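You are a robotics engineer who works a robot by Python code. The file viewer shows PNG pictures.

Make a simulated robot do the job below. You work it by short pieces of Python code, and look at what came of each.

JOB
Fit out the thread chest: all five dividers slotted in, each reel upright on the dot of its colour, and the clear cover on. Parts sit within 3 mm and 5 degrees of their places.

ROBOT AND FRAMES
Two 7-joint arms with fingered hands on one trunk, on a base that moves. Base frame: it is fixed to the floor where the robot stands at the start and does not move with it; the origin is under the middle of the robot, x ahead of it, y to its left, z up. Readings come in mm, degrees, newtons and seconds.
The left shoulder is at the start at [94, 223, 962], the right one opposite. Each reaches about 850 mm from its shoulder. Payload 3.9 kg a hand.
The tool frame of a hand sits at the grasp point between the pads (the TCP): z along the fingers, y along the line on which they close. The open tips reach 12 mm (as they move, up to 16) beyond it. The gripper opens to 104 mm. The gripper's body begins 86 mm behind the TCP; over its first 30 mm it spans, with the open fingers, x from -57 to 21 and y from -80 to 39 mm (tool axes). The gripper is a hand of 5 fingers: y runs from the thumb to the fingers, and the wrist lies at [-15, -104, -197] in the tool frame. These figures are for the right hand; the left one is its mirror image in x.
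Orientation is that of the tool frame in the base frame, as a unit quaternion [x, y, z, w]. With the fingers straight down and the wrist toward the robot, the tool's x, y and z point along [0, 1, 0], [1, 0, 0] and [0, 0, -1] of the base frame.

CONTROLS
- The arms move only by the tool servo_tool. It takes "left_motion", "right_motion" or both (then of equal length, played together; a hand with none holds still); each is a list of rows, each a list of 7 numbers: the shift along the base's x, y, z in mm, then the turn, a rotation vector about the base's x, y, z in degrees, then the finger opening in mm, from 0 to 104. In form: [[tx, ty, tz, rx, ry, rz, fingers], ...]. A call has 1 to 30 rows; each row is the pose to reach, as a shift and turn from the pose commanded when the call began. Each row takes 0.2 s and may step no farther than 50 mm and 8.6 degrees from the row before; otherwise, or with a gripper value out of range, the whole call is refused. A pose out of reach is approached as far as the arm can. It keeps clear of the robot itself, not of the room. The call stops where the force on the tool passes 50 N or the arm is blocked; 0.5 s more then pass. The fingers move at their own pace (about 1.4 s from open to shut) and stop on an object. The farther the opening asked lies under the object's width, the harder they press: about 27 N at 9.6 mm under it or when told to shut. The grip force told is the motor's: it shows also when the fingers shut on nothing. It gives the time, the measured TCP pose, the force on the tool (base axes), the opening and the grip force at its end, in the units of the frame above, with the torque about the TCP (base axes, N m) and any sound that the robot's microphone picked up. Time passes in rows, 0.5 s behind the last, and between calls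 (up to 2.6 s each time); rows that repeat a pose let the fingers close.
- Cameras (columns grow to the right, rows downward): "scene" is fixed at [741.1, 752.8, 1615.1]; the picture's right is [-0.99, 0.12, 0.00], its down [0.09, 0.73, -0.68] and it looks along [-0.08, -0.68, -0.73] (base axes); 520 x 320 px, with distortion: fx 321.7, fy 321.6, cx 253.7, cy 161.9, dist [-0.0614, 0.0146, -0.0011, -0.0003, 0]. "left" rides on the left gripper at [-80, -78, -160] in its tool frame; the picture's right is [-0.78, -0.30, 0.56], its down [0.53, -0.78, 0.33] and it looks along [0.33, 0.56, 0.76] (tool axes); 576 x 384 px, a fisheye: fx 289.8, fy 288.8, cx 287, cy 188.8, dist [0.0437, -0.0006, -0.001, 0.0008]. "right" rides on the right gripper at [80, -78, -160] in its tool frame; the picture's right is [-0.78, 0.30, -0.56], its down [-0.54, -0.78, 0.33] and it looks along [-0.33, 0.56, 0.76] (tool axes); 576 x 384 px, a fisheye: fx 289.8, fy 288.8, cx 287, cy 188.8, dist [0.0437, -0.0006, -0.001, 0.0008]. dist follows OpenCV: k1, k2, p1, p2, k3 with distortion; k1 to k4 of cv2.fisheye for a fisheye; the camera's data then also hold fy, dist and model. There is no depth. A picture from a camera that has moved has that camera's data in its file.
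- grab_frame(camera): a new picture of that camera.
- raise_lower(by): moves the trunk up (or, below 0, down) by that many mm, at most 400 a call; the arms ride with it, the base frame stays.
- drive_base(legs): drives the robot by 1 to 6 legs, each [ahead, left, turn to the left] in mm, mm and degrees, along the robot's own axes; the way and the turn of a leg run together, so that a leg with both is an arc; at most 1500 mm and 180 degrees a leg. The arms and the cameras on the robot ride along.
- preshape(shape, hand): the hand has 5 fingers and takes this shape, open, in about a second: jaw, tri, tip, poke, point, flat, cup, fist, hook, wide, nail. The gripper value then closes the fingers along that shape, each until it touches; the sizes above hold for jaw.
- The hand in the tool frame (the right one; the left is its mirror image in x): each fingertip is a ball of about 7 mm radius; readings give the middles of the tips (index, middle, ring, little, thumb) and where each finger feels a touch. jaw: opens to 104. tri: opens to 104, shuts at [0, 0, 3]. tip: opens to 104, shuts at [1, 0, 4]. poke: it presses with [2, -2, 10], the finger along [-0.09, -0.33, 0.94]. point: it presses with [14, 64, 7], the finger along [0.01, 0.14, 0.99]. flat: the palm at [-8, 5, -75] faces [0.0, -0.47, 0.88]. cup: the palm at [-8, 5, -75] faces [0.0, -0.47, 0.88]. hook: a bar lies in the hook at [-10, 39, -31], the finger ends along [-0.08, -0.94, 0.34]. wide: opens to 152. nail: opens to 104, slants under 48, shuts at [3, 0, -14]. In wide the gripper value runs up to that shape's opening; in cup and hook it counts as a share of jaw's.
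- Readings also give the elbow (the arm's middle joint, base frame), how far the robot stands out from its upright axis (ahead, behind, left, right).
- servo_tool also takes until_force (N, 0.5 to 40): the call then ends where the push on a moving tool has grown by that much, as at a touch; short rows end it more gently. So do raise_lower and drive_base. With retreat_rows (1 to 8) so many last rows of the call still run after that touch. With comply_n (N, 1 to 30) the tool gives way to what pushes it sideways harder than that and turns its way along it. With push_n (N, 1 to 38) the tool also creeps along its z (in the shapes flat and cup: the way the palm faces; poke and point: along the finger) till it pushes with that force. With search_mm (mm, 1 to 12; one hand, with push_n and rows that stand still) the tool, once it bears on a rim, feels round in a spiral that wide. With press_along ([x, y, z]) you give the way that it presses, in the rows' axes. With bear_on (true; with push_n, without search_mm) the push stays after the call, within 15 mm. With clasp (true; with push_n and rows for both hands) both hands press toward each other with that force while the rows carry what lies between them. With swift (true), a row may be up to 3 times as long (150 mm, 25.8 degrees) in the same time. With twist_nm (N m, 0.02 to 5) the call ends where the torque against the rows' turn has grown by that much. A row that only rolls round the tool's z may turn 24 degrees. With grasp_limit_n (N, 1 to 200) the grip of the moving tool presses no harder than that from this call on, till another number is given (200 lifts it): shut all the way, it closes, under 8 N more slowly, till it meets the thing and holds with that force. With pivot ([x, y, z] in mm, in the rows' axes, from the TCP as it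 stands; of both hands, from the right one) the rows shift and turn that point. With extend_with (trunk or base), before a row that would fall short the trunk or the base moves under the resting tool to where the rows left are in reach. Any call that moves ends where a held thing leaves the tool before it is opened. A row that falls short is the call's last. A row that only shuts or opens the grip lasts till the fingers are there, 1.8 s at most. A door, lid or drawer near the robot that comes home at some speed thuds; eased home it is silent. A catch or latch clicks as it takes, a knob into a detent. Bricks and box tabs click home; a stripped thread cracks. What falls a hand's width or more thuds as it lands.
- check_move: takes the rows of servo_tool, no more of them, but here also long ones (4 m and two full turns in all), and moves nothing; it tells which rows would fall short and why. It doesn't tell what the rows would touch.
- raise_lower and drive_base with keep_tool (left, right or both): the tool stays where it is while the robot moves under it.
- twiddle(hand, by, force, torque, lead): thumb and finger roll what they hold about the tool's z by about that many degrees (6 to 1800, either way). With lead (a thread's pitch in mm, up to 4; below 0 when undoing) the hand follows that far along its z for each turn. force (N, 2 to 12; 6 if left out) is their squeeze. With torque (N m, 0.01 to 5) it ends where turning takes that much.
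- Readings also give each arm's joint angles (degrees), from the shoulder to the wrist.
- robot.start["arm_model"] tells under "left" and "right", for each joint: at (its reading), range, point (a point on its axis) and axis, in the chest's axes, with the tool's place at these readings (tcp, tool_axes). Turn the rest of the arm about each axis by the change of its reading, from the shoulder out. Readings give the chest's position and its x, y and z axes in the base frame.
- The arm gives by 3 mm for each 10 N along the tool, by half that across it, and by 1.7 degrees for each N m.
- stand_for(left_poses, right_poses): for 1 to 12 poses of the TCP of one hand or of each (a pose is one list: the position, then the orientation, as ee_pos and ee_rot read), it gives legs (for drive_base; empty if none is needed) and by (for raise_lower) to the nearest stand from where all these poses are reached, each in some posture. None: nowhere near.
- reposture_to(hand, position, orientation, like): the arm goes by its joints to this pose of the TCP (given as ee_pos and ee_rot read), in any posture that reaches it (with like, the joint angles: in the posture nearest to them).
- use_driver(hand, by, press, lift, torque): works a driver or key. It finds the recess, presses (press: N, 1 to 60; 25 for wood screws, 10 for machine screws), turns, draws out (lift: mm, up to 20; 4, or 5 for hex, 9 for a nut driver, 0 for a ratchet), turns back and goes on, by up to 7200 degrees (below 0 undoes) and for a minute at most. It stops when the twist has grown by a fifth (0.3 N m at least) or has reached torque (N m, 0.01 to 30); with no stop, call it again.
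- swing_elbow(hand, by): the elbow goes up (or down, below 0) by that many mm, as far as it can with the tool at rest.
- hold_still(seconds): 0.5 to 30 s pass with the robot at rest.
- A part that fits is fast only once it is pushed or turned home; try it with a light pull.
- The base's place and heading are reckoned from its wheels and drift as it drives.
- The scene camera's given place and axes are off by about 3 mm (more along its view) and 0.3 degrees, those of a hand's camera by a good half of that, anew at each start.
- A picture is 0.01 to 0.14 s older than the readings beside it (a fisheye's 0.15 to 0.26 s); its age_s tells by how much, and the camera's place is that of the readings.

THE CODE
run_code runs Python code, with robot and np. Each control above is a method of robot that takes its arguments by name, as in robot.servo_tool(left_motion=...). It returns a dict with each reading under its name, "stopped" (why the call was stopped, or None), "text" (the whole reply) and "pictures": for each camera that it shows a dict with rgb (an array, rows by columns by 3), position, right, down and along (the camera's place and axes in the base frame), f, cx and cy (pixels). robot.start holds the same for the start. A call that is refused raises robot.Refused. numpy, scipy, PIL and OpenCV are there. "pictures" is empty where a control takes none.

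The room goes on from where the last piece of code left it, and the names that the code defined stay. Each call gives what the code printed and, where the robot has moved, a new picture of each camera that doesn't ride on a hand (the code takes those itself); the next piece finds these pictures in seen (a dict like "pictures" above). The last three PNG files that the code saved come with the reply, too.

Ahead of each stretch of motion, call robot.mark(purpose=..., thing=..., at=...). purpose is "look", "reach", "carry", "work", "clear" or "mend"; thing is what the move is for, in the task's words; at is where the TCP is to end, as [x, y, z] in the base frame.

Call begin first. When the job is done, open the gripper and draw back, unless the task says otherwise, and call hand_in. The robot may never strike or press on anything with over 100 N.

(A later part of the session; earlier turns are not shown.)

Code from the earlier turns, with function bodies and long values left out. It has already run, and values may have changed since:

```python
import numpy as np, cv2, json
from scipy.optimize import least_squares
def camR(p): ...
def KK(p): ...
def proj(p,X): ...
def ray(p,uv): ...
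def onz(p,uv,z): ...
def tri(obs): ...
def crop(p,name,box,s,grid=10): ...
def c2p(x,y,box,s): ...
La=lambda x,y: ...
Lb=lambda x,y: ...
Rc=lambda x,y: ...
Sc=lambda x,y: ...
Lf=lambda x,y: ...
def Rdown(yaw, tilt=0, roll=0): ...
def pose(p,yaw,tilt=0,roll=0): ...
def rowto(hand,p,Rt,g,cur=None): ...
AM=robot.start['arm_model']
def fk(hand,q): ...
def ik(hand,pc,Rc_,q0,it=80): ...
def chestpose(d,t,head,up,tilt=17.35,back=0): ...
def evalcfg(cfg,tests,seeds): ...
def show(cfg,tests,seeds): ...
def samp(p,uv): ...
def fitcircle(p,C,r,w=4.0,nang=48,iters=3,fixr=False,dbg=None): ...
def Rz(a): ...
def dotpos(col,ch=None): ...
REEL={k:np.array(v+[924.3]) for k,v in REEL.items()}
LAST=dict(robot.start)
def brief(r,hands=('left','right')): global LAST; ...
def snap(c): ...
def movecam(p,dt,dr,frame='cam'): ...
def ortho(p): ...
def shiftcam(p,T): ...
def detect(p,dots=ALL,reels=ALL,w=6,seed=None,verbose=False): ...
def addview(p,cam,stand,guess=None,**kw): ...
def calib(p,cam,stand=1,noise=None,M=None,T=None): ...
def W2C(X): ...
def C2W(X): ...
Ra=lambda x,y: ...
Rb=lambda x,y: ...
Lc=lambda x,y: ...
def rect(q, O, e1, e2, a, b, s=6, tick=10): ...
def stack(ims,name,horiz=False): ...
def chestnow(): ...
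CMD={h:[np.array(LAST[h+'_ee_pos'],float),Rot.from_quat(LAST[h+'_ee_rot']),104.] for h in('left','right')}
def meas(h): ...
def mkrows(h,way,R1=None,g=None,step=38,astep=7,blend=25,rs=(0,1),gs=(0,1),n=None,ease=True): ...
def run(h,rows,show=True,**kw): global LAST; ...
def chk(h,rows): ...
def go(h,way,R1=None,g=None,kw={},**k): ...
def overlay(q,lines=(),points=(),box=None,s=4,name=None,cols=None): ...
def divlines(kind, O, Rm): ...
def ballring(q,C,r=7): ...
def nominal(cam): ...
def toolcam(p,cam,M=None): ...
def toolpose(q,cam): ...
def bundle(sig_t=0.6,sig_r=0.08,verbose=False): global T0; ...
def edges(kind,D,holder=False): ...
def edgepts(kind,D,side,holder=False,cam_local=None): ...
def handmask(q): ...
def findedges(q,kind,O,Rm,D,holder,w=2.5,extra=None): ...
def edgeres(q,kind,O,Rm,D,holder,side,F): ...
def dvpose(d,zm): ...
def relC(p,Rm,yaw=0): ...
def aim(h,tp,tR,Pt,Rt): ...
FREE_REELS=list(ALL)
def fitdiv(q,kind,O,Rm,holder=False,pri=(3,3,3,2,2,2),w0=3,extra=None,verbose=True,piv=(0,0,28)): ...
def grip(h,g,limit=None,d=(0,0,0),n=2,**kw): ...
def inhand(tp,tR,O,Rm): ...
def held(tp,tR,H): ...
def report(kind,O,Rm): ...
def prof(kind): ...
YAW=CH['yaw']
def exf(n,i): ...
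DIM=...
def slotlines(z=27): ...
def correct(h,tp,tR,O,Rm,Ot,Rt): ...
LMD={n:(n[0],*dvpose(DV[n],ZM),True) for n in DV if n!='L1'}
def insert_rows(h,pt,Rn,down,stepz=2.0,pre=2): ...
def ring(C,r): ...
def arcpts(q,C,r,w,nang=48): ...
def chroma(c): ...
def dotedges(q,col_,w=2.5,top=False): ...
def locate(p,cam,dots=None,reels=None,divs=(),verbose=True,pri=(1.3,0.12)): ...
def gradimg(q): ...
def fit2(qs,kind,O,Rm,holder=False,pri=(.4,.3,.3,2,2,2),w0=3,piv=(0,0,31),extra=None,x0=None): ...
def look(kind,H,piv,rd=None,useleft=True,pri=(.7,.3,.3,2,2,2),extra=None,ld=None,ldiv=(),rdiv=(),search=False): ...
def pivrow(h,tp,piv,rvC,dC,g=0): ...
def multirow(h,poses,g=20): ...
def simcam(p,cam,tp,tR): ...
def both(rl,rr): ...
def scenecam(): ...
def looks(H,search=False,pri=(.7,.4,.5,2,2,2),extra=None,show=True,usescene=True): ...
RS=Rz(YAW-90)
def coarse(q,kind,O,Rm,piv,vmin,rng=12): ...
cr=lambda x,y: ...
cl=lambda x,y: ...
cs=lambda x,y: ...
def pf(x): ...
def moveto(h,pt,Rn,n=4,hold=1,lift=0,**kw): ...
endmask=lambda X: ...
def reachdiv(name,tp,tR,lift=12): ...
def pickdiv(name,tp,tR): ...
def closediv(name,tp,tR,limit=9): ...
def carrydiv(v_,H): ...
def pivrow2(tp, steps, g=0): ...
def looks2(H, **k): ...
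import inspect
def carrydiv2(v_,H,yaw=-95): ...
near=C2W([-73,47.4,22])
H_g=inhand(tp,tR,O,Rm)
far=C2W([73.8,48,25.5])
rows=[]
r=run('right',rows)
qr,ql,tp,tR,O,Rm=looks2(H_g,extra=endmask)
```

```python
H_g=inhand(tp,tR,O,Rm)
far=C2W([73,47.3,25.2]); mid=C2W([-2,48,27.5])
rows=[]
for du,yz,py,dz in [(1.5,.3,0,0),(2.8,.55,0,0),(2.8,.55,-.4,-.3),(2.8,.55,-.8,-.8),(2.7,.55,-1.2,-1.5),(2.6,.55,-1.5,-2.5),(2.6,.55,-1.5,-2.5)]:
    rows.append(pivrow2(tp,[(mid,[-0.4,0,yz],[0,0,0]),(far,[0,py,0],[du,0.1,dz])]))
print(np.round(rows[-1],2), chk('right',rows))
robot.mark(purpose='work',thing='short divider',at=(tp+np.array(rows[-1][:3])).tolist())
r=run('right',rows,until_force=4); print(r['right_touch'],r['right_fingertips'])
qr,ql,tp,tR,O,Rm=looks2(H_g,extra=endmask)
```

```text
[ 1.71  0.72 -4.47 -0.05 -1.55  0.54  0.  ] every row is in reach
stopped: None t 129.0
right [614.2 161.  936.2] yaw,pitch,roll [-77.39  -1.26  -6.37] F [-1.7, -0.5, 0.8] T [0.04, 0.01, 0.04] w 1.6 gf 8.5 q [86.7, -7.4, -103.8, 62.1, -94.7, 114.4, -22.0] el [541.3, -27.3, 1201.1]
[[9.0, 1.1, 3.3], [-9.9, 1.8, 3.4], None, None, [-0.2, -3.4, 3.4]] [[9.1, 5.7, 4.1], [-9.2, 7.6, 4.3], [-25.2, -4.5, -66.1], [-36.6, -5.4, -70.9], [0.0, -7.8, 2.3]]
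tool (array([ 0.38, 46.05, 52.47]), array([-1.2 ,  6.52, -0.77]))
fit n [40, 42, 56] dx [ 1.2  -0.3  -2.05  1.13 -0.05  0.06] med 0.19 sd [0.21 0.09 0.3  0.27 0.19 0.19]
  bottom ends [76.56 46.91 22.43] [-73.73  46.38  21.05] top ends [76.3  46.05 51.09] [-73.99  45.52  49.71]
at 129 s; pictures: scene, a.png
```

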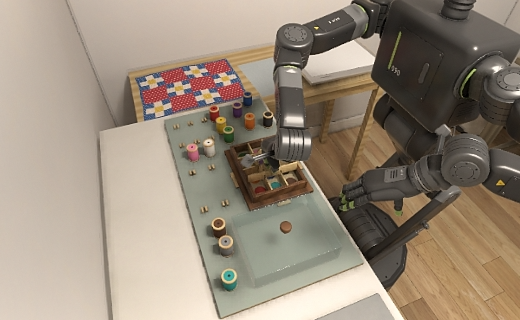

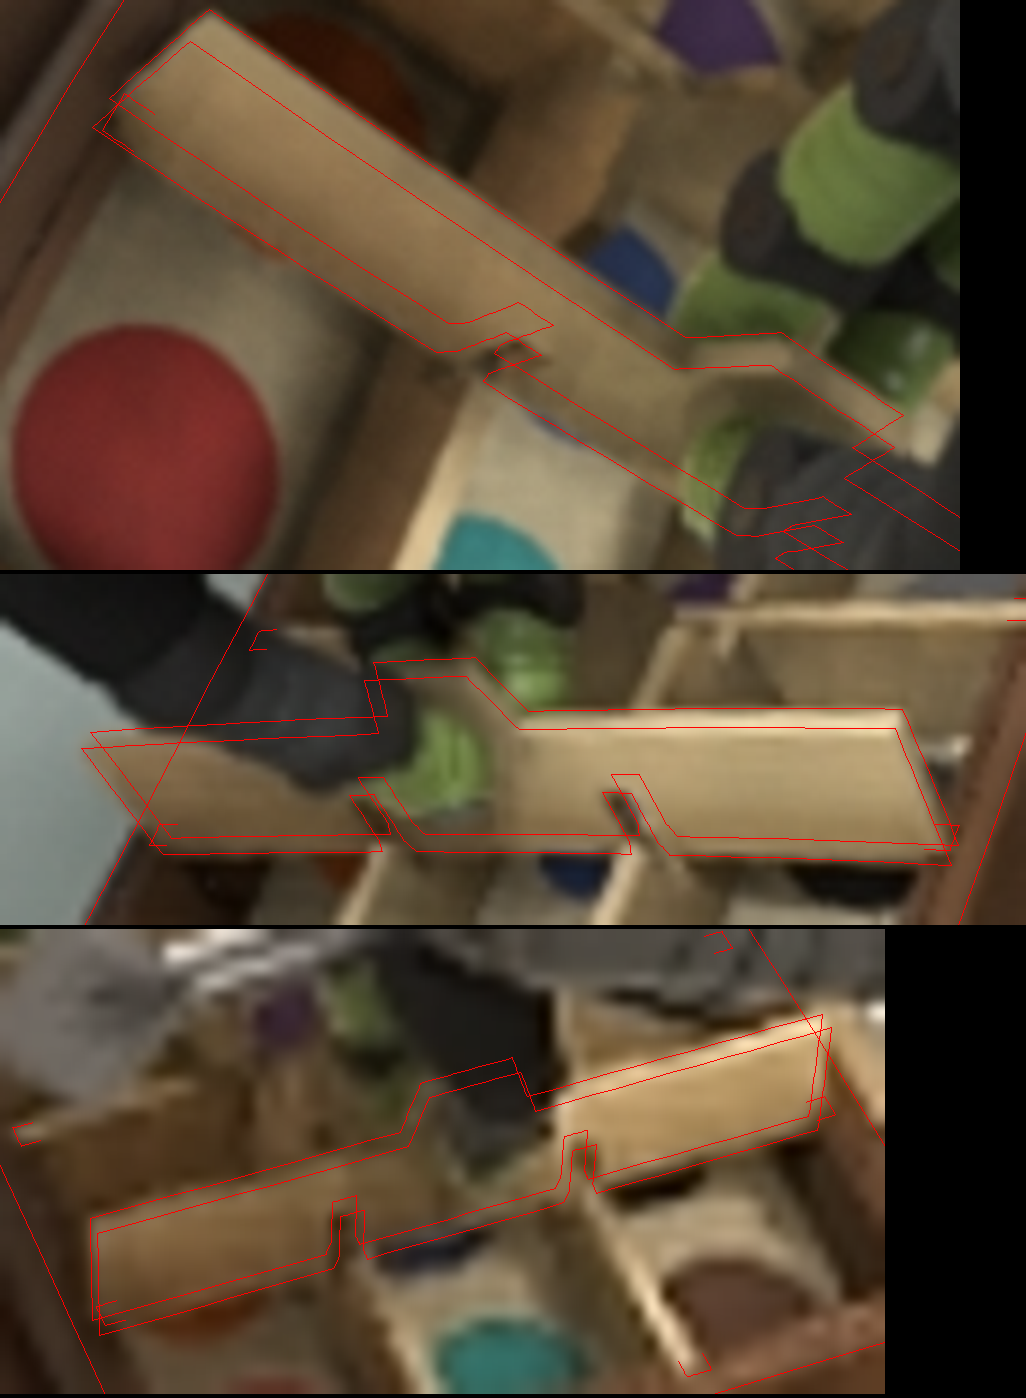

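```python
H_g=inhand(tp,tR,O,Rm)
mid=C2W([0,47,24])
rows=[]
N=10
for i in range(1,N+1):
    f=min(1,i/3)
    rows.append(pivrow2(tp,[(mid,[-0.3*f,0.3*f,0],[-1.2*f,1.1*f,-24.5*i/N])]))
rows.append(rows[-1])
print(np.round(rows[-1],2), chk('right',rows))
robot.mark(purpose='work',thing='short divider',at=(tp+np.array(rows[-1][:3])).tolist())
r=run('right',rows,until_force=4.5); print(r['right_touch'],r['right_fingertips'],r.get('sound'))
qr,ql,tp,tR,O,Rm=looks2(H_g,extra=endmask)
```

```text
[ -1.31   0.97 -24.5   -0.36   0.22   0.     0.  ] every row is in reach
stopped: None t 131.3
right [612.8 162.3 913.3] yaw,pitch,roll [-77.36  -1.7   -6.54] F [-0.6, 0.3, 1.7] T [-0.03, -0.02, 0.05] w 1.6 gf 8.8 q [83.5, -8.7, -103.9, 59.4, -97.6, 113.8, -22.7] el [538.9, -17.1, 1183.1]
[[9.5, 2.3, 3.4], [-9.0, 1.8, 2.8], None, None, [-0.1, -3.0, 3.4]] [[9.1, 5.7, 4.1], [-9.2, 7.6, 4.3], [-25.2, -4.5, -66.1], [-36.6, -5.4, -70.9], [0.0, -7.8, 2.3]] None
tool (array([-0.3 , 46.49, 29.02]), array([-1.69,  6.46, -0.87]))
fit n [40, 30, 43] dx [-0.52 -0.63  1.01 -0.72  0.01 -0.14] med 0.18 sd [0.24 0.2  0.35 0.46 0.24 0.31]
  bottom ends [74.93 47.33 -0.89] [-75.38  47.3   -0.5 ] top ends [75.   46.72 27.78] [-75.3   46.69  28.17]
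at 131 s; pictures: scene, a.png
```

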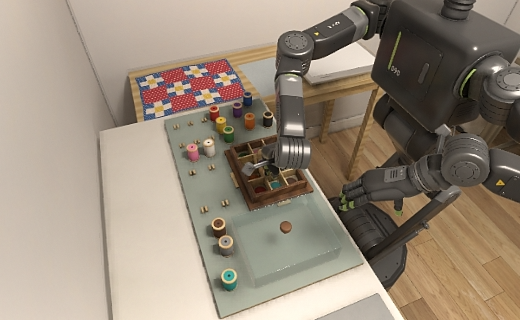

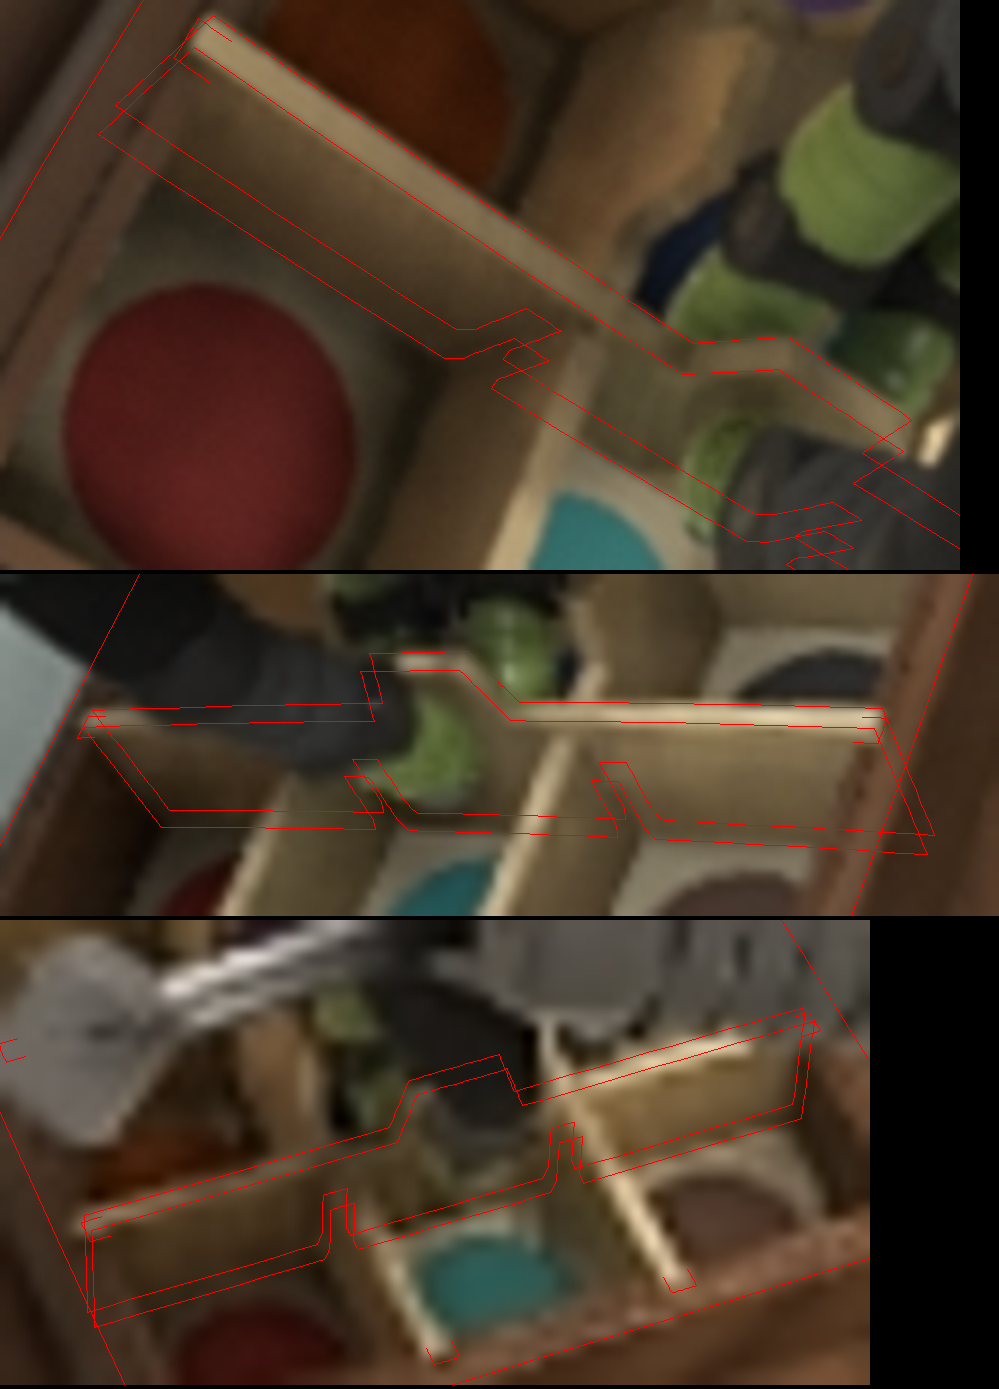

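```python
robot.mark(purpose='work',thing='short divider',at=(tp+[0,0,-2.5]).tolist())
r=run('right',[[0,0,-1.3,0,0,0,0],[0,0,-2.6,0,0,0,0]],until_force=4)
robot.mark(purpose='clear',thing='short divider',at=(CMD['right'][0]+[0,0,55]).tolist())
rows=[[0,0,0,0,0,0,16],[0,0,4,0,0,0,17],[0,0,14,0,0,0,18],[0,0,32,0,0,0,18],[0,0,50,0,0,0,18],[0,0,60,0,0,0,18]]
r=run('right',rows)
LMD['Q3']=('S',C2W([0,48,-1.4]),RS,False)
pr=snap('right'); q=locate(pr,'right'); tp,tR=toolpose(q,'right'); print(relC(tp,tR,-90))
L=sum([divlines('S',LMD[k][1],RS) for k in('Q1','Q2','Q3')],[])
overlay(q,L,box=(100,100,400,330),s=4,name='a.png')
ql=locate(snap('left'),'left',divs=['P1','P2'])
L2=sum([divlines(LMD[k][0],LMD[k][1],LMD[k][2]) for k in('Q1','Q2','Q3','P1','P2')],[])
overlay(ql,L2,box=(280,0,450,130),s=7,name='b.png')
```

```text
stopped: stopped in row 2 (right hand): the force on the tool changed by as much as was asked; the commanded pose now lies on the row's line, as far along as the tool got t 132.5
right [612.7 162.7 913.1] yaw,pitch,roll [-77.36  -1.69  -6.65] F [-0.4, 0.3, 1.8] T [0.02, 0.04, 0.02] w 1.9 gf 9.6 q [83.5, -8.8, -104.0, 59.2, -97.6, 113.7, -22.8] el [535.9, -19.2, 1182.9]
stopped: None t 135.0
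right [612.2 162.3 972.2] yaw,pitch,roll [-77.36  -1.7   -6.54] F [-0.5, 0.8, 0.1] T [-0.03, -0.01, 0.01] w 18.6 gf 0.0 q [92.1, -7.9, -105.5, 63.0, -88.9, 115.2, -22.1] el [544.1, -22.6, 1236.5]
locate brown:23 blue:11 teal:35 red:22 r_white:35 r_black:13 r_pink:13 r_purple:22 r_green:34 r_yellow:29 r_orange:36 r_red:12 [ 0.51  3.18  2.89  0.36 -0.22  0.06  0.16  0.1 ] med 0.55 sd [0.12 0.21 0.11 0.03 0.02 0.02]
(array([-0.84, 46.84, 83.82]), array([-1.92,  6.19, -0.82]))
locate white:11 grey:11 black:14 brown:17 r_grey:20 r_brown:48 [ 3.27  2.3  -1.48  0.2  -0.35 -0.05 -0.02  0.11] med 0.38 sd [0.81 0.52 0.32 0.07 0.08 0.04]
at 135 s; pictures: scene, a.png, b.png
```

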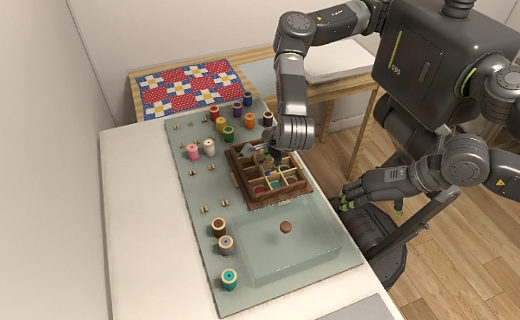

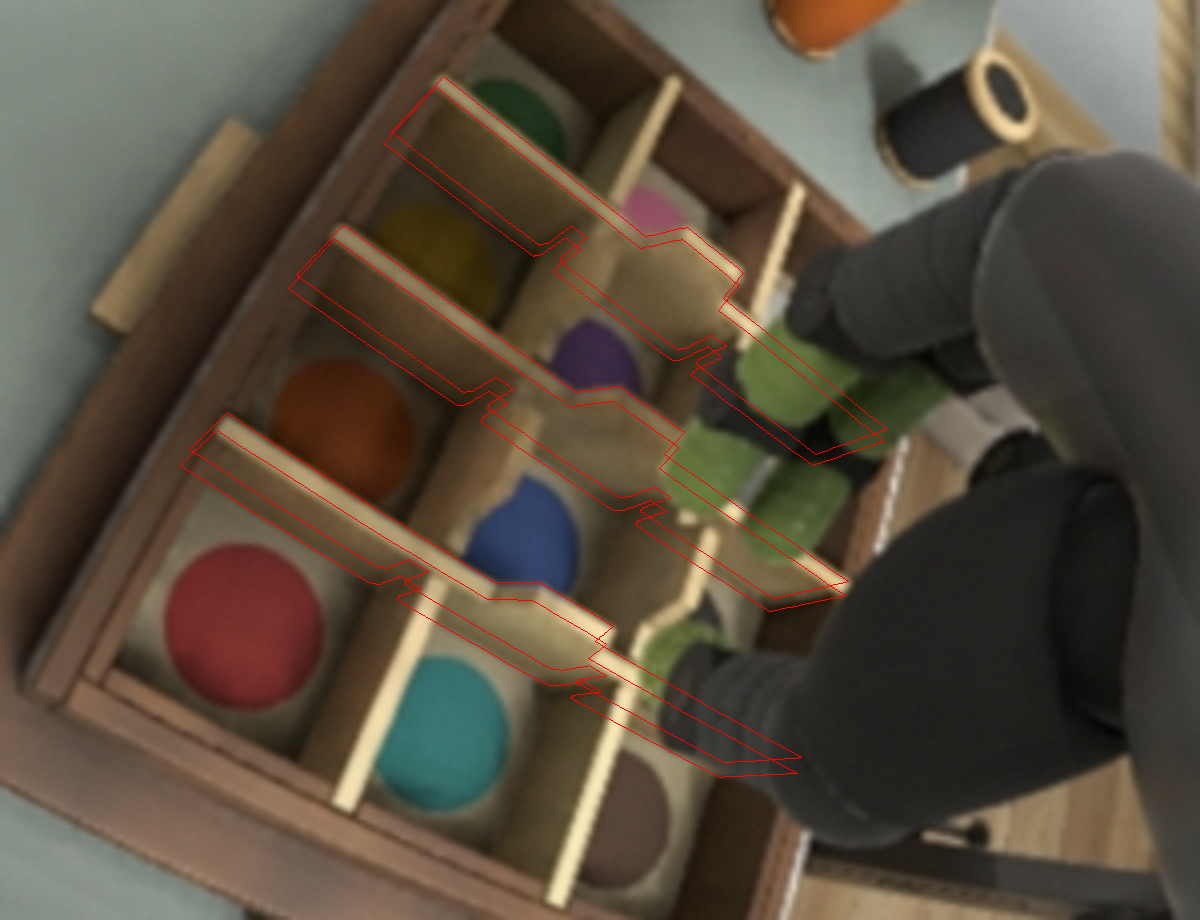

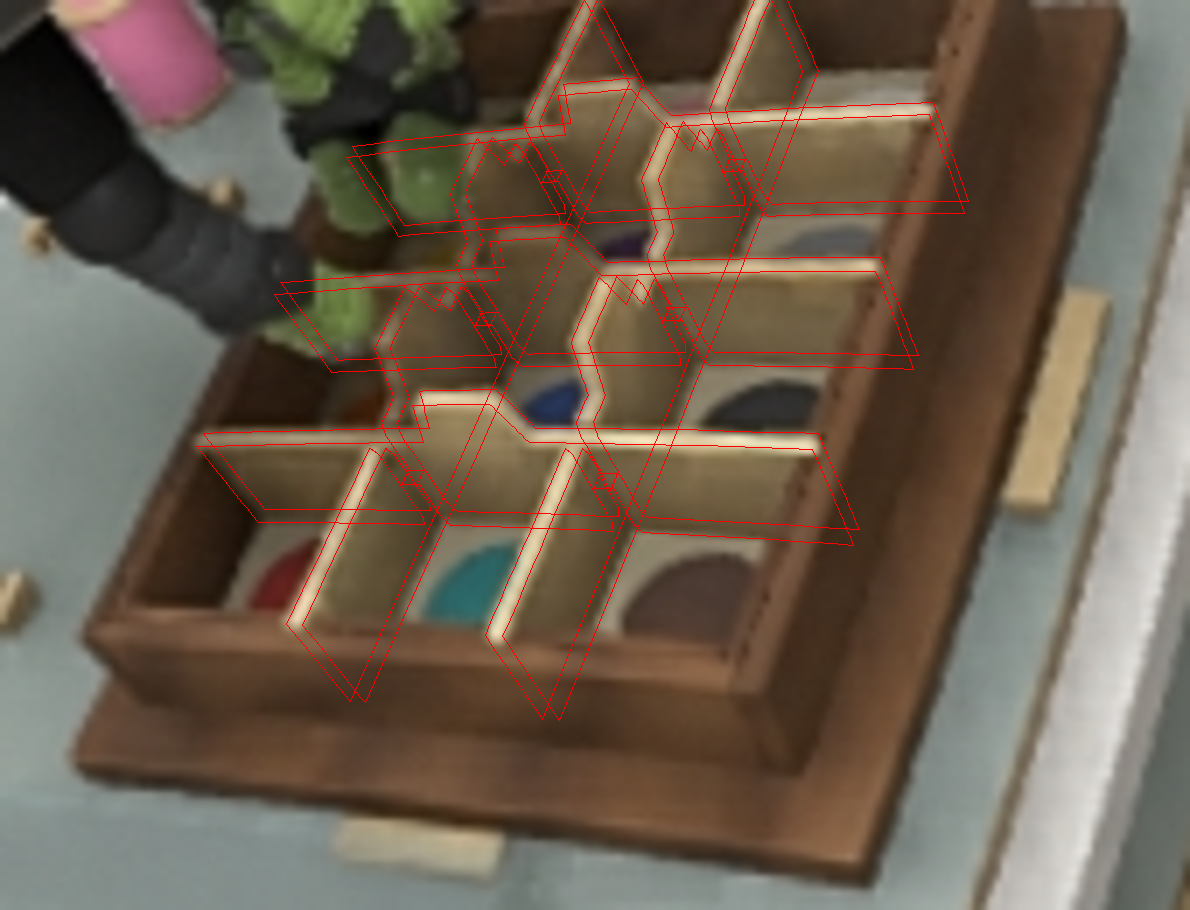

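```python
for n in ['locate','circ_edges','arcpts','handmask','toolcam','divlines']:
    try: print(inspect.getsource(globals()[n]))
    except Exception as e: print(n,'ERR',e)
print(DIM)
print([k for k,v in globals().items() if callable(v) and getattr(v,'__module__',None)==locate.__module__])
for c in REEL: print(c,W2C(REEL[c]).round(1),W2C(dotpos(c)).round(1))
print(AM['right']['range'],AM['left']['range'])
```

```text
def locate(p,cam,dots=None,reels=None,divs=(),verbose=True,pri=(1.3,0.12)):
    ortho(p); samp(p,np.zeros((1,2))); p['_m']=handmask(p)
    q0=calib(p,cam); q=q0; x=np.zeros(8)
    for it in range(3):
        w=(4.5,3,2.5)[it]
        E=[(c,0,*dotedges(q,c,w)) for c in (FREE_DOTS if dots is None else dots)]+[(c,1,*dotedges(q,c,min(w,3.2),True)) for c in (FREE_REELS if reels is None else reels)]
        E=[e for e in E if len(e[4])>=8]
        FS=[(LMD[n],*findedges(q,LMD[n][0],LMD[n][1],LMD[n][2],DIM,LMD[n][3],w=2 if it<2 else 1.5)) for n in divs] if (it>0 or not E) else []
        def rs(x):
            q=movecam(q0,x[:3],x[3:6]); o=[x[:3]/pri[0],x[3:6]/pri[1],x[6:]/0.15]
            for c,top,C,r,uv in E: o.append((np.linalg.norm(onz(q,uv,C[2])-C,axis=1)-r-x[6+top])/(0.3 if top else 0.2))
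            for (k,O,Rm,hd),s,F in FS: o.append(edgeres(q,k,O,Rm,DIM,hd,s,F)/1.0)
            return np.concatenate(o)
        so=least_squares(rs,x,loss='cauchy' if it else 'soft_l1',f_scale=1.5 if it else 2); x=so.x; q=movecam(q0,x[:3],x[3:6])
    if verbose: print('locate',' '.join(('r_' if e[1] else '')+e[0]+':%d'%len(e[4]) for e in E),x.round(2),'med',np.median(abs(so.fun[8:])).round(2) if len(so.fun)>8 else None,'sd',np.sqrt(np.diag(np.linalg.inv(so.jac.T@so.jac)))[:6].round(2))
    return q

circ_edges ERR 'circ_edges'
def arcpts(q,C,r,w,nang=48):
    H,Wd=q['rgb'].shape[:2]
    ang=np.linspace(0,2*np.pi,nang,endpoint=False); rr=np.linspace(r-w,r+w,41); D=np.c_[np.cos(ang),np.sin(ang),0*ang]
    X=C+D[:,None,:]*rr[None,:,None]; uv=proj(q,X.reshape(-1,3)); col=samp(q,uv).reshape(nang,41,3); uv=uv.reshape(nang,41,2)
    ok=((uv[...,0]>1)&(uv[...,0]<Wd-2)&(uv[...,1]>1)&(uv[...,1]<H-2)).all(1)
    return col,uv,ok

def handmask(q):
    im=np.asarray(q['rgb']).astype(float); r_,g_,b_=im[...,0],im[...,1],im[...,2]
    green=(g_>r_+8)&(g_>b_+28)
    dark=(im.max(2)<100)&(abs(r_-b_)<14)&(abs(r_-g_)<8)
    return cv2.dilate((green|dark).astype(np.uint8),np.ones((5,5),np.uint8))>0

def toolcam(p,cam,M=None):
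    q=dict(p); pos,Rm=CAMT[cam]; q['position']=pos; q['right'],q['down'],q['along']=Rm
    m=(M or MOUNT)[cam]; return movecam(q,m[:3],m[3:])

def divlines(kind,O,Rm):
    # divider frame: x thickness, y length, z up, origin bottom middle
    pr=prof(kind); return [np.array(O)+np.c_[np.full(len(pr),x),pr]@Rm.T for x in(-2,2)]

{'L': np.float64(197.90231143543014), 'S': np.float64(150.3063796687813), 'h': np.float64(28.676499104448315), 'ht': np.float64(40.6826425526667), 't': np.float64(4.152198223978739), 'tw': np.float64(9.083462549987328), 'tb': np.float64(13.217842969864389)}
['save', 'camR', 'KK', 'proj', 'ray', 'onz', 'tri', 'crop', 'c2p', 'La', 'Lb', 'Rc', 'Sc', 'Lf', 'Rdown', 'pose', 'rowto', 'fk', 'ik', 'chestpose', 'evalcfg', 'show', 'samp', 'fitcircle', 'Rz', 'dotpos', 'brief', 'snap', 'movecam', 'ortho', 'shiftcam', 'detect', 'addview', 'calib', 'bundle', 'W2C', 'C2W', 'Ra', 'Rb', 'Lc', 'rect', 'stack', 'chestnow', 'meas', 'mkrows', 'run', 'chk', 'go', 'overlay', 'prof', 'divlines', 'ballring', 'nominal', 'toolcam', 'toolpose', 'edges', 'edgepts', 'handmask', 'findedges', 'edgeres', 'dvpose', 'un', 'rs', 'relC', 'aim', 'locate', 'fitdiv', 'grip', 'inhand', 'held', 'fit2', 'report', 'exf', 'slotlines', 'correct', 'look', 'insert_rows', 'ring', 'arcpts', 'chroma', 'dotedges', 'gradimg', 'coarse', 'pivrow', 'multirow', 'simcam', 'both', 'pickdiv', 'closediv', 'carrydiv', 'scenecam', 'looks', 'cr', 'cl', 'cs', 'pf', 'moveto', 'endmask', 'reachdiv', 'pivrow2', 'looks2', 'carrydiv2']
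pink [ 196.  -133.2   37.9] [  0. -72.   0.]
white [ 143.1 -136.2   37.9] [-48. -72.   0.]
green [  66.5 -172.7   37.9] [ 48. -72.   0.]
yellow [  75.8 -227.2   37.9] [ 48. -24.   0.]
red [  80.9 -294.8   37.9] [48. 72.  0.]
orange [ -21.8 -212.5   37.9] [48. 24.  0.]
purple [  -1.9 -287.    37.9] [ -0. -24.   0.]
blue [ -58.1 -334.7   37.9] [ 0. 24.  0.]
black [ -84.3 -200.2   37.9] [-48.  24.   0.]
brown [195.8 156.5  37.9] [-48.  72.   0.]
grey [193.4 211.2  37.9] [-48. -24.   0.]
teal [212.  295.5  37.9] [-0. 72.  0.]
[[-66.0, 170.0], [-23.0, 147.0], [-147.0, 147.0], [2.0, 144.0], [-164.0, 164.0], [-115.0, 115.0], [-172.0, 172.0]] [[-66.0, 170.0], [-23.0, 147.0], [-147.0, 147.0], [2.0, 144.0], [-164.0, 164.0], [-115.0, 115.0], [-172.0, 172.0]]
at 135 s; pictures: none, as the robot has not moved
```

```python
cp,cA=chestnow(); print(cp,cA)
def ikw(h,P,Rw,q0):
    cp,cA=chestnow()
    return ik(h,cA.T@(P-cp),cA.T@Rw.as_matrix(),q0)
qR=LAST['right_joint angles']; qL=LAST['left_joint angles']
print(qR,qL)
print(ikw('right',*meas('right'),qR)[:4])
for c in REEL:
    h='left' if c in('brown','grey','teal') else 'right'
    s=''
    for yw in((-60,-45,-25,0) if h=='right' else (-60,-45,-25,0,45)):
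        q0=qR if h=='right' else qL
        a=ikw(h,REEL[c]-[0,0,5.5],Rdown(YAW+yw),q0); 
        s+=' | %d: e%.0f m%.0f j%d'%(yw,a[1],a[2],a[3])
    s+='   PLACE'
    for yw in(-45,45):
        b=ikw(h,dotpos(c)+[0,0,44.5],Rdown(YAW+yw),q0); b2=ikw(h,dotpos(c)+[0,0,104],Rdown(YAW+yw),q0)
        s+=' | %d: e%.0f m%.0f j%d, m%.0f j%d'%(yw,b[1],b[2],b[3],b2[2],b2[3])
    print(c,s)
```

```text
[ 154.5   49.8 1230.8] [[ 0.97 -0.24  0.01]
 [ 0.24  0.97  0.  ]
 [-0.01 -0.    1.  ]]
[92.1, -7.9, -105.5, 63.0, -88.9, 115.2, -22.1] [64.4, 88.4, -62.8, 137.9, 83.4, -54.7, 11.4]
(array([ 102.2 ,  -12.58, -123.2 ,   62.72,  -70.8 ,  103.14,  -24.62]), np.float64(2.3365845670431234e-13), np.float64(10.423476584406869), 2)
pink  | -60: e0 m33 j6 | -45: e0 m40 j2 | -25: e0 m38 j5 | 0: e0 m42 j5   PLACE | -45: e0 m26 j6, m26 j6 | 45: e0 m27 j7, m23 j7
white  | -60: e0 m30 j6 | -45: e0 m36 j6 | -25: e0 m35 j5 | 0: e0 m35 j5   PLACE | -45: e0 m24 j6, m23 j4 | 45: e0 m21 j4, m18 j4
green  | -60: e0 m27 j6 | -45: e0 m32 j6 | -25: e0 m29 j5 | 0: e0 m28 j5   PLACE | -45: e0 m28 j6, m28 j6 | 45: e0 m18 j7, m13 j7
yellow  | -60: e0 m29 j6 | -45: e0 m34 j5 | -25: e0 m28 j5 | 0: e0 m32 j5   PLACE | -45: e0 m27 j6, m27 j6 | 45: e0 m26 j7, m22 j7
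red  | -60: e0 m32 j6 | -45: e0 m32 j5 | -25: e0 m29 j5 | 0: e0 m38 j5   PLACE | -45: e0 m19 j2, m20 j2 | 45: e0 m34 j7, m32 j7
orange  | -60: e0 m23 j6 | -45: e0 m23 j4 | -25: e0 m20 j4 | 0: e0 m20 j4   PLACE | -45: e0 m26 j6, m26 j6 | 45: e0 m31 j7, m28 j7
purple  | -60: e0 m27 j6 | -45: e0 m27 j5 | -25: e0 m22 j5 | 0: e0 m28 j4   PLACE | -45: e0 m26 j6, m27 j6 | 45: e0 m33 j4, m30 j4
blue  | -60: e0 m21 j4 | -45: e0 m19 j4 | -25: e0 m18 j4 | 0: e0 m22 j4   PLACE | -45: e0 m25 j6, m26 j6 | 45: e0 m35 j4, m33 j4
black  | -60: e0 m16 j4 | -45: e0 m11 j4 | -25: e0 m8 j4 | 0: e0 m8 j4   PLACE | -45: e0 m24 j6, m26 j2 | 45: e0 m26 j4, m23 j4
brown  | -60: e0 m40 j4 | -45: e0 m46 j2 | -25: e0 m47 j2 | 0: e0 m45 j2 | 45: e0 m30 j2   PLACE | -45: e0 m25 j4, m23 j4 | 45: e0 m22 j6, m25 j6
grey  | -60: e0 m41 j4 | -45: e0 m51 j2 | -25: e0 m54 j2 | 0: e0 m52 j2 | 45: e0 m35 j6   PLACE | -45: e0 m35 j4, m32 j4 | 45: e0 m13 j2, m13 j2
teal  | -60: e0 m12 j4 | -45: e0 m39 j4 | -25: e0 m54 j4 | 0: e0 m57 j2 | 45: e0 m41 j6   PLACE | -45: e0 m35 j4, m33 j4 | 45: e0 m24 j6, m25 j6
at 135 s; pictures: none, as the robot has not moved
```

```python
def reelfit(q,col,C0,ws=(4.5,3,2.5),verbose=True):
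    old=REEL[col].copy(); C=np.array(C0,float); n=0; med=None
    for w in ws:
        REEL[col]=C; _,r_,uv=dotedges(q,col,w,True); n=len(uv)
        if n<8: break
        P=onz(q,uv,C[2])[:,:2]
        so=least_squares(lambda x: np.r_[np.linalg.norm(P-x[:2],axis=1)-12.1-x[2],x[2]*3],[C[0],C[1],0],loss='cauchy',f_scale=.3)
        C=np.array([so.x[0],so.x[1],C[2]]); med=np.median(abs(so.fun))
    REEL[col]=old
    if verbose: print('reel',col,'n',n,'at',W2C(C).round(2),'med',None if med is None else round(med,2))
    return C,n
def reellines(C,ax=np.array([0,0,1.])):
    return [ring(C,12.1),ring(C,16.5),ring(C-50*ax,16.5)]
RG=Rdown(YAW-45); DZ=5.5
robot.mark(purpose='reach',thing='green reel',at=(REEL['green']-[0,0,DZ]).tolist())
r=robot.preshape(shape='tip',hand='right'); brief(r,['right']); print(r['right_fingertips'])
CMD['right']=[tp.copy(),tR,104.]
G=REEL['green']-[0,0,DZ]
rows=mkrows('right',[G+[0,0,62],G+[0,0,22]],RG,52,step=36,astep=7.5,blend=25,rs=(0,.8),gs=(0,.7)); rows+=[rows[-1]]
t=chk('right',rows); print(len(rows),t)
if 'every row' in t:
    r=run('right',rows); print(r['right_fingertips'])
    pr=snap('right'); q=locate(pr,'right'); tp,tR=toolpose(q,'right'); print(relC(tp,tR,-45),relC(*meas('right'),-45))
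    C,n=reelfit(q,'green',REEL['green'])
    overlay(q,reellines(C),box=(100,100,420,384),s=4,name='a.png')
```

```text
stopped: None t 135.9
right [612.3 162.4 972. ] yaw,pitch,roll [-77.36  -1.69  -6.65] F [0.7, 0.6, -0.3] T [-0.03, 0.02, -0.01] w 97.8 gf 0.0 q [92.0, -7.9, -105.5, 62.9, -89.0, 115.2, -22.2] el [544.1, -22.6, 1236.5]
[[1.0, 58.3, 2.3], [-9.1, -3.5, -44.9], [-25.3, -6.8, -55.3], [-35.8, -7.9, -62.3], [-0.3, -57.9, 2.0]]
11 every row is in reach
stopped: None t 138.7
right [729.3 -36.4 943.7] yaw,pitch,roll [-31.85   0.29  -0.76] F [0.7, -0.3, 0.6] T [0.01, 0.0, -0.01] w 51.1 gf 0.0 q [102.1, 33.1, -122.0, 101.0, -119.2, 80.0, -59.5] el [553.9, -252.6, 1276.3]
[[-0.6, 32.2, 5.1], [-9.1, -3.6, -47.1], [-25.7, -7.1, -54.7], [-35.8, -7.9, -62.3], [0.3, -34.3, 3.6]]
locate pink:9 green:24 yellow:22 r_white:48 r_pink:48 r_green:48 r_yellow:16 r_orange:48 [ 1.67 -0.86  0.81 -0.22 -0.41 -0.09  0.71  0.39] med 0.41 sd [0.33 0.28 0.12 0.07 0.09 0.02]
(array([  67.62, -174.23,   57.45]), array([ 0.04,  0.95, -0.24])) (array([  68.94, -173.45,   58.86]), array([-0.33,  0.74, -0.31]))
reel green n 48 at [  66.47 -172.71   37.87] med 0.06
at 139 s; pictures: scene, a.png
```

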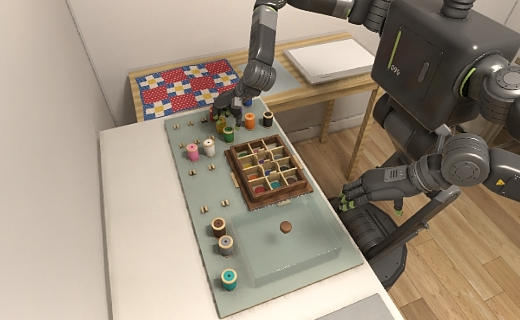

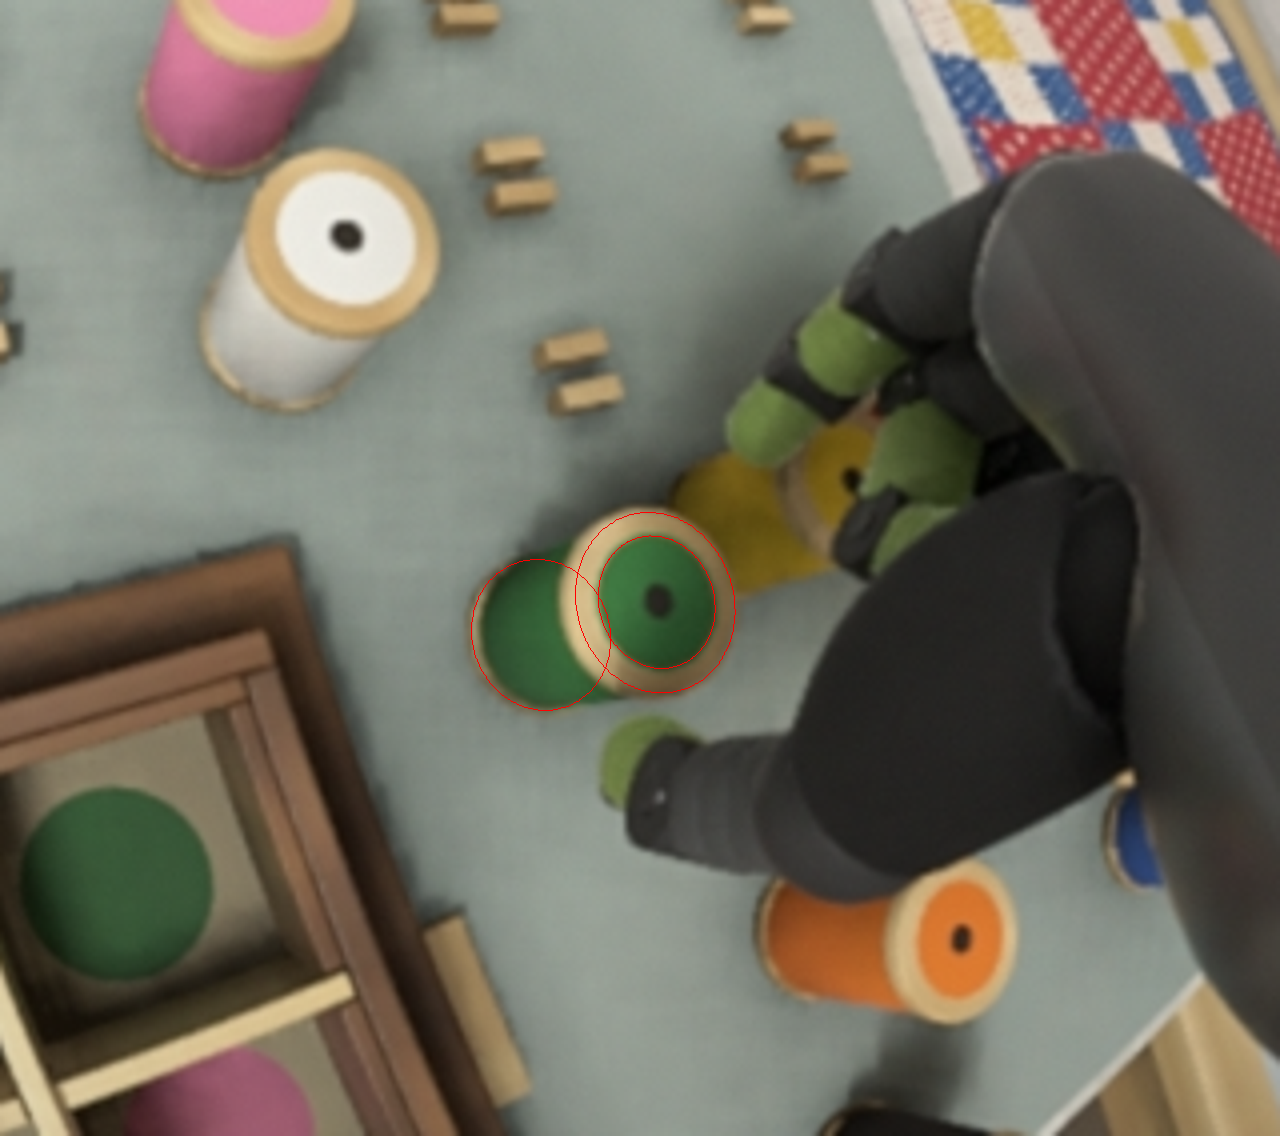

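```python
DZ=4.0
def gpose(C,h='right',R_=None):
    R_=RG if R_ is None else R_
    return np.array(C)-[0,0,DZ]+R_.apply([0,1.0,0])
def rowsto(h,pts,Rn=None,gs=None):
    p0,R0,g0=CMD[h]; rv=np.zeros(3) if Rn is None else (Rn*R0.inv()).as_rotvec(degrees=True)
    return [[float(x) for x in np.r_[np.array(p_)-p0,rv,(g0 if gs is None else gs[i])]] for i,p_ in enumerate(pts)]
pt,Rn=aim('right',tp,tR,gpose(REEL['green']),RG)
p0=CMD['right'][0]
rows=mkrows('right',[np.r_[pt[:2],p0[2]-10],pt],Rn,46,step=11,blend=6,rs=(0,.5),gs=(.3,1))
rows+=[rows[-1][:6]+[0]]
r=run('right',rows,grasp_limit_n=6); print(r['right_touch'],r['right_fingertips'])
FREE_REELS.remove('green')
pr=snap('right'); q=locate(pr,'right'); tp,tR=toolpose(q,'right'); print(relC(tp,tR,-45),relC(*meas('right'),-45))
C,n=reelfit(q,'green',REEL['green']); print('in hand',tR.inv().apply(C-tp))
overlay(q,reellines(C),box=(180,150,380,320),s=6,name='a.png')
```

```text
stopped: None t 141.3
right [728.5 -35.2 918.7] yaw,pitch,roll [-31.33  -0.47   0.13] F [-0.7, -0.3, 0.1] T [0.02, -0.02, -0.03] w 28.3 gf 6.4 q [99.3, 32.5, -123.0, 100.8, -123.1, 78.3, -56.5] el [559.5, -251.4, 1262.9]
[[1.3, 15.5, 4.0], None, None, None, [-0.5, -18.3, 2.5]] [[-0.2, 21.3, 3.6], [-9.2, -2.7, -52.9], [-24.5, -7.0, -59.7], [-35.0, -7.5, -66.9], [0.1, -24.1, 3.5]]
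locate pink:9 green:25 yellow:22 r_white:48 r_pink:48 r_orange:48 [ 2.43 -1.66  0.64 -0.21 -0.58 -0.02  0.66  0.39] med 0.53 sd [0.34 0.28 0.11 0.08 0.1  0.02]
(array([  67.22, -172.01,   33.53]), array([ 0.45, -0.33,  0.24])) (array([  68.44, -172.09,   33.86]), array([-0.24, -0.42,  0.2 ]))
reel green n 48 at [  64.92 -171.86   37.87] med 0.07
in hand [-1.46 -1.74 -4.34]
at 141 s; pictures: scene, a.png
```

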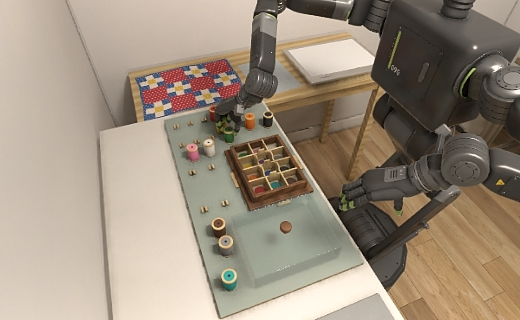

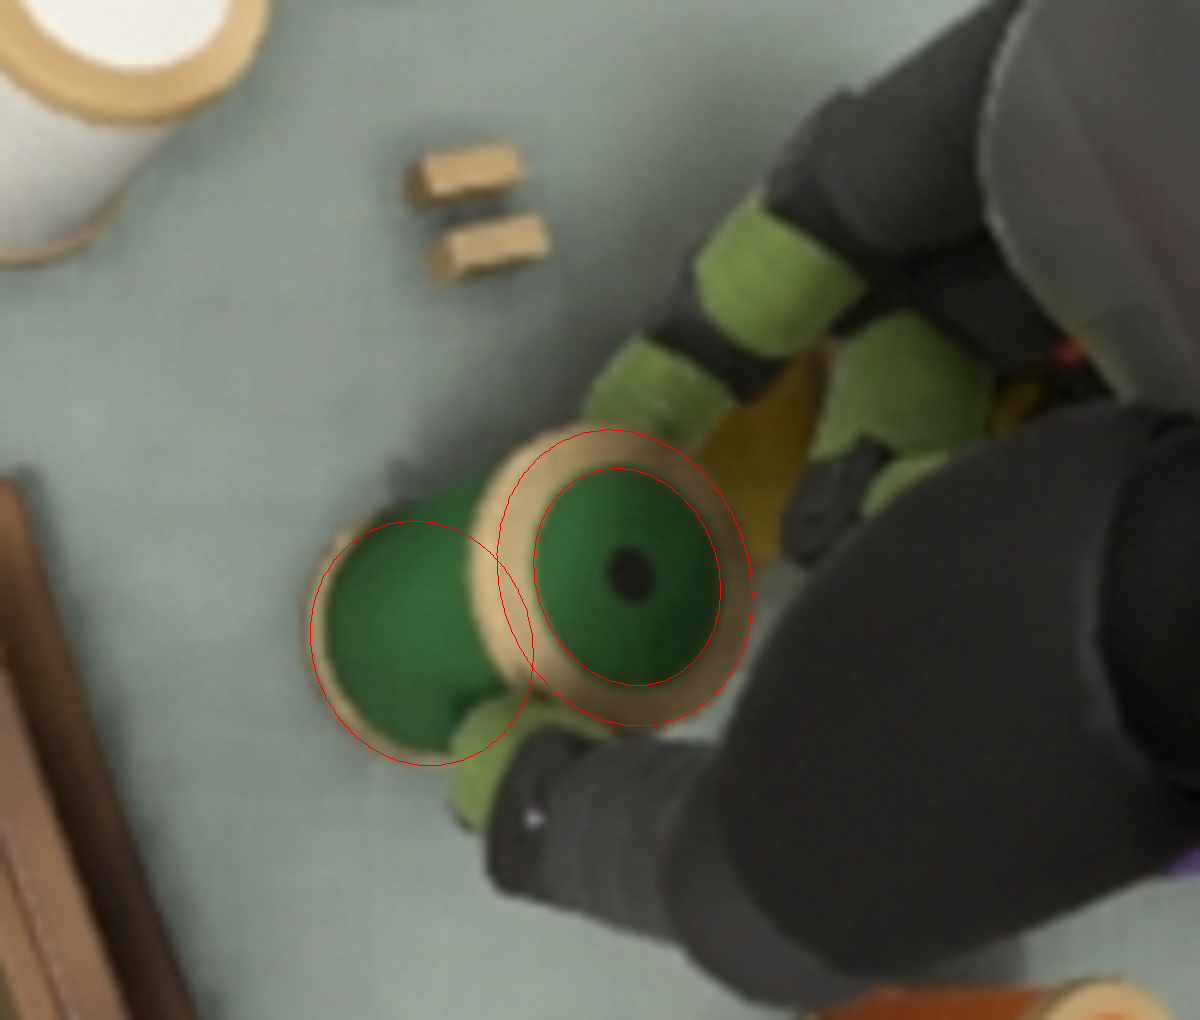

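```python
def basis(ax):
    a=np.cross(ax,[0,1,0]); a/=np.linalg.norm(a); return a,np.cross(ax,a)
def botedges(q,T,ax,rt=15.5,hf=4.0,w=2.0,span=75):
    # edge between the thread and the lower flange, on the side facing the camera
    B=T-ax*(50-hf); a,b=basis(ax); d=np.array(q['position'])-B; a0=np.arctan2(d@b,d@a); out=[]
    Hh,Wd=q['rgb'].shape[:2]
    for an in a0+np.radians(np.linspace(-span,span,31)):
        D=a*np.cos(an)+b*np.sin(an); s=np.linspace(-w,w,41)
        uv=proj(q,B+D*(rt+s[:,None]))
        if not((uv[:,0]>1)&(uv[:,0]<Wd-2)&(uv[:,1]>1)&(uv[:,1]<Hh-2)).all(): continue
        col=samp(q,uv); out.append((uv,col))
    return out
fig=[]
for c in('white','pink','orange'):
    T=REEL[c]; uv=proj(q,np.r_[ring(T,17),ring(T-[0,0,50],17)]); bx=(int(max(0,uv[:,0].min()-4)),int(max(0,uv[:,1].min()-4)),int(uv[:,0].max()+4),int(uv[:,1].max()+4))
    fig.append(overlay(q,[ring(T,16.5),ring(T-[0,0,4],16.5),ring(T-[0,0,46],15.5),ring(T-[0,0,50],16.5)],box=bx,s=8))
stack(fig,'a.png',horiz=True)
E=botedges(q,C,np.array([0,0,1.]),w=4)
for k in(5,15,22): print(np.round(E[k][1][::2]).astype(int).T)
```

```text
[[ 48  47  45  44  44  43  42  41  41  41  45  56  75 100 124 138 139 130 120 114 115]
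 [ 83  81  79  78  77  76  75  72  70  67  65  70  82 100 118 129 128 120 112 111 116]
 [ 49  48  46  45  44  44  43  42  39  36  35  38  49  66  83  95  96  91  88  92 102]]
[[ 50  50  48  47  46  46  45  45  46  52  66  87 112 135 148 148 138 124 115 114 116]
 [ 83  82  80  79  78  76  74  72  70  71  79  94 112 129 137 135 125 115 109 111 117]
 [ 50  50  48  48  47  47  45  42  40  40  48  61  78  95 104 104  97  89  88  93 103]]
[[ 50  48  47  48  49  50  51  53  57  66  81  98 112 121 124 123 121 120 120 120 119]
 [ 84  82  81  81  82  82  82  81  81  83  90  99 107 111 113 113 114 117 121 125 126]
 [ 51  49  49  49  50  50  50  48  48  50  57  66  74  80  85  89  93 100 107 113 116]]
at 141 s; pictures: a.png
```

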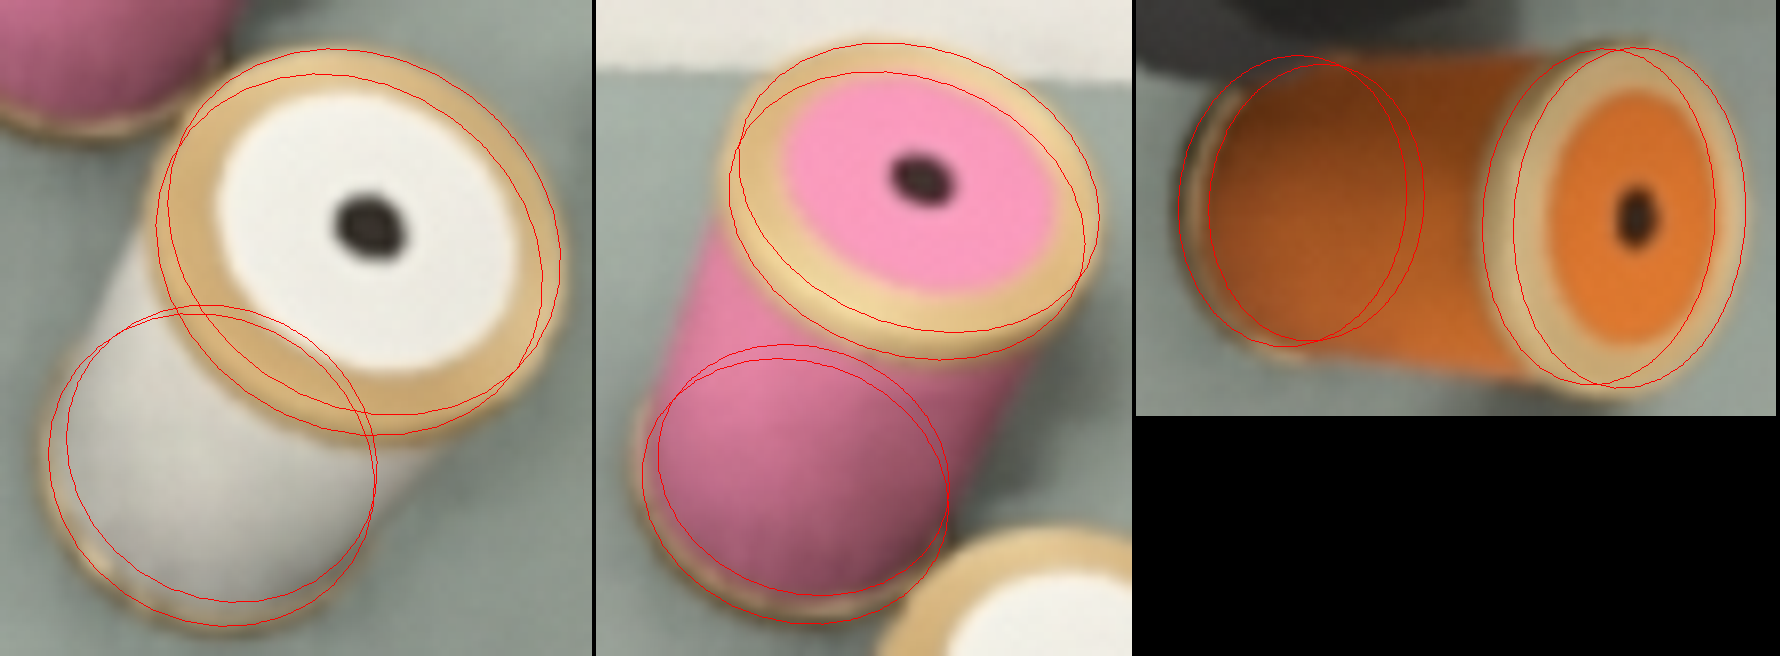

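```python
def botpts(q,T,ax,rt=16.3,w=2.6):
    out=[]
    for uv,col in botedges(q,T,ax,rt=rt,w=w,span=70):
        ci=col[:6].mean(0); d=np.linalg.norm(col-ci,axis=1)
        if d[:7].max()>10: continue
        # first rise to half of the first peak
        k0=np.where(d>22)[0]
        if not len(k0): continue
        k=k0[0]
        while k<40 and d[k+1]>d[k]+0.4: k+=1
        if k>=40: continue
        co=col[k]
        if not(co[0]>=co[1]-2 and co[0]>co[2]+10): continue
        j=np.where(d>=d[k]/2)[0][0]
        if j<1: continue
        f=(d[k]/2-d[j-1])/(d[j]-d[j-1]); out.append(uv[j-1]*(1-f)+uv[j]*f)
    return np.array(out).reshape(-1,2)
for c,T in(('white',REEL['white']),('pink',REEL['pink']),('orange',REEL['orange']),('green',C)):
    uv=botpts(q,T,np.array([0,0,1.])); 
    if len(uv):
        P=onz(q,uv,T[2]-46); rr=np.linalg.norm(P[:,:2]-T[:2],axis=1); print(c,len(uv),rr.round(1))
```

```text
white 18 [16.2 16.5 17.  17.4 17.2 16.4 16.4 16.6 16.1 17.3 17.4 17.5 17.3 16.7 15.  14.8 14.9 14.8]
pink 15 [15.  17.3 16.1 15.  16.1 16.  16.1 16.2 16.2 15.9 15.7 15.8 15.8 15.9 15.8]
orange 13 [15.6 15.8 16.  16.1 15.9 16.1 16.1 16.  16.4 16.3 16.3 16.3 16.4]
green 27 [17.1 16.9 16.8 16.6 16.7 16.6 16.6 16.5 16.5 16.4 16.3 16.3 16.4 16.3 16.1 16.2 16.  15.9 15.8 15.8 15.8 15.8 15.6 15.7 15.6 15.4 15.4]
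at 141 s; pictures: none, as the robot has not moved
```

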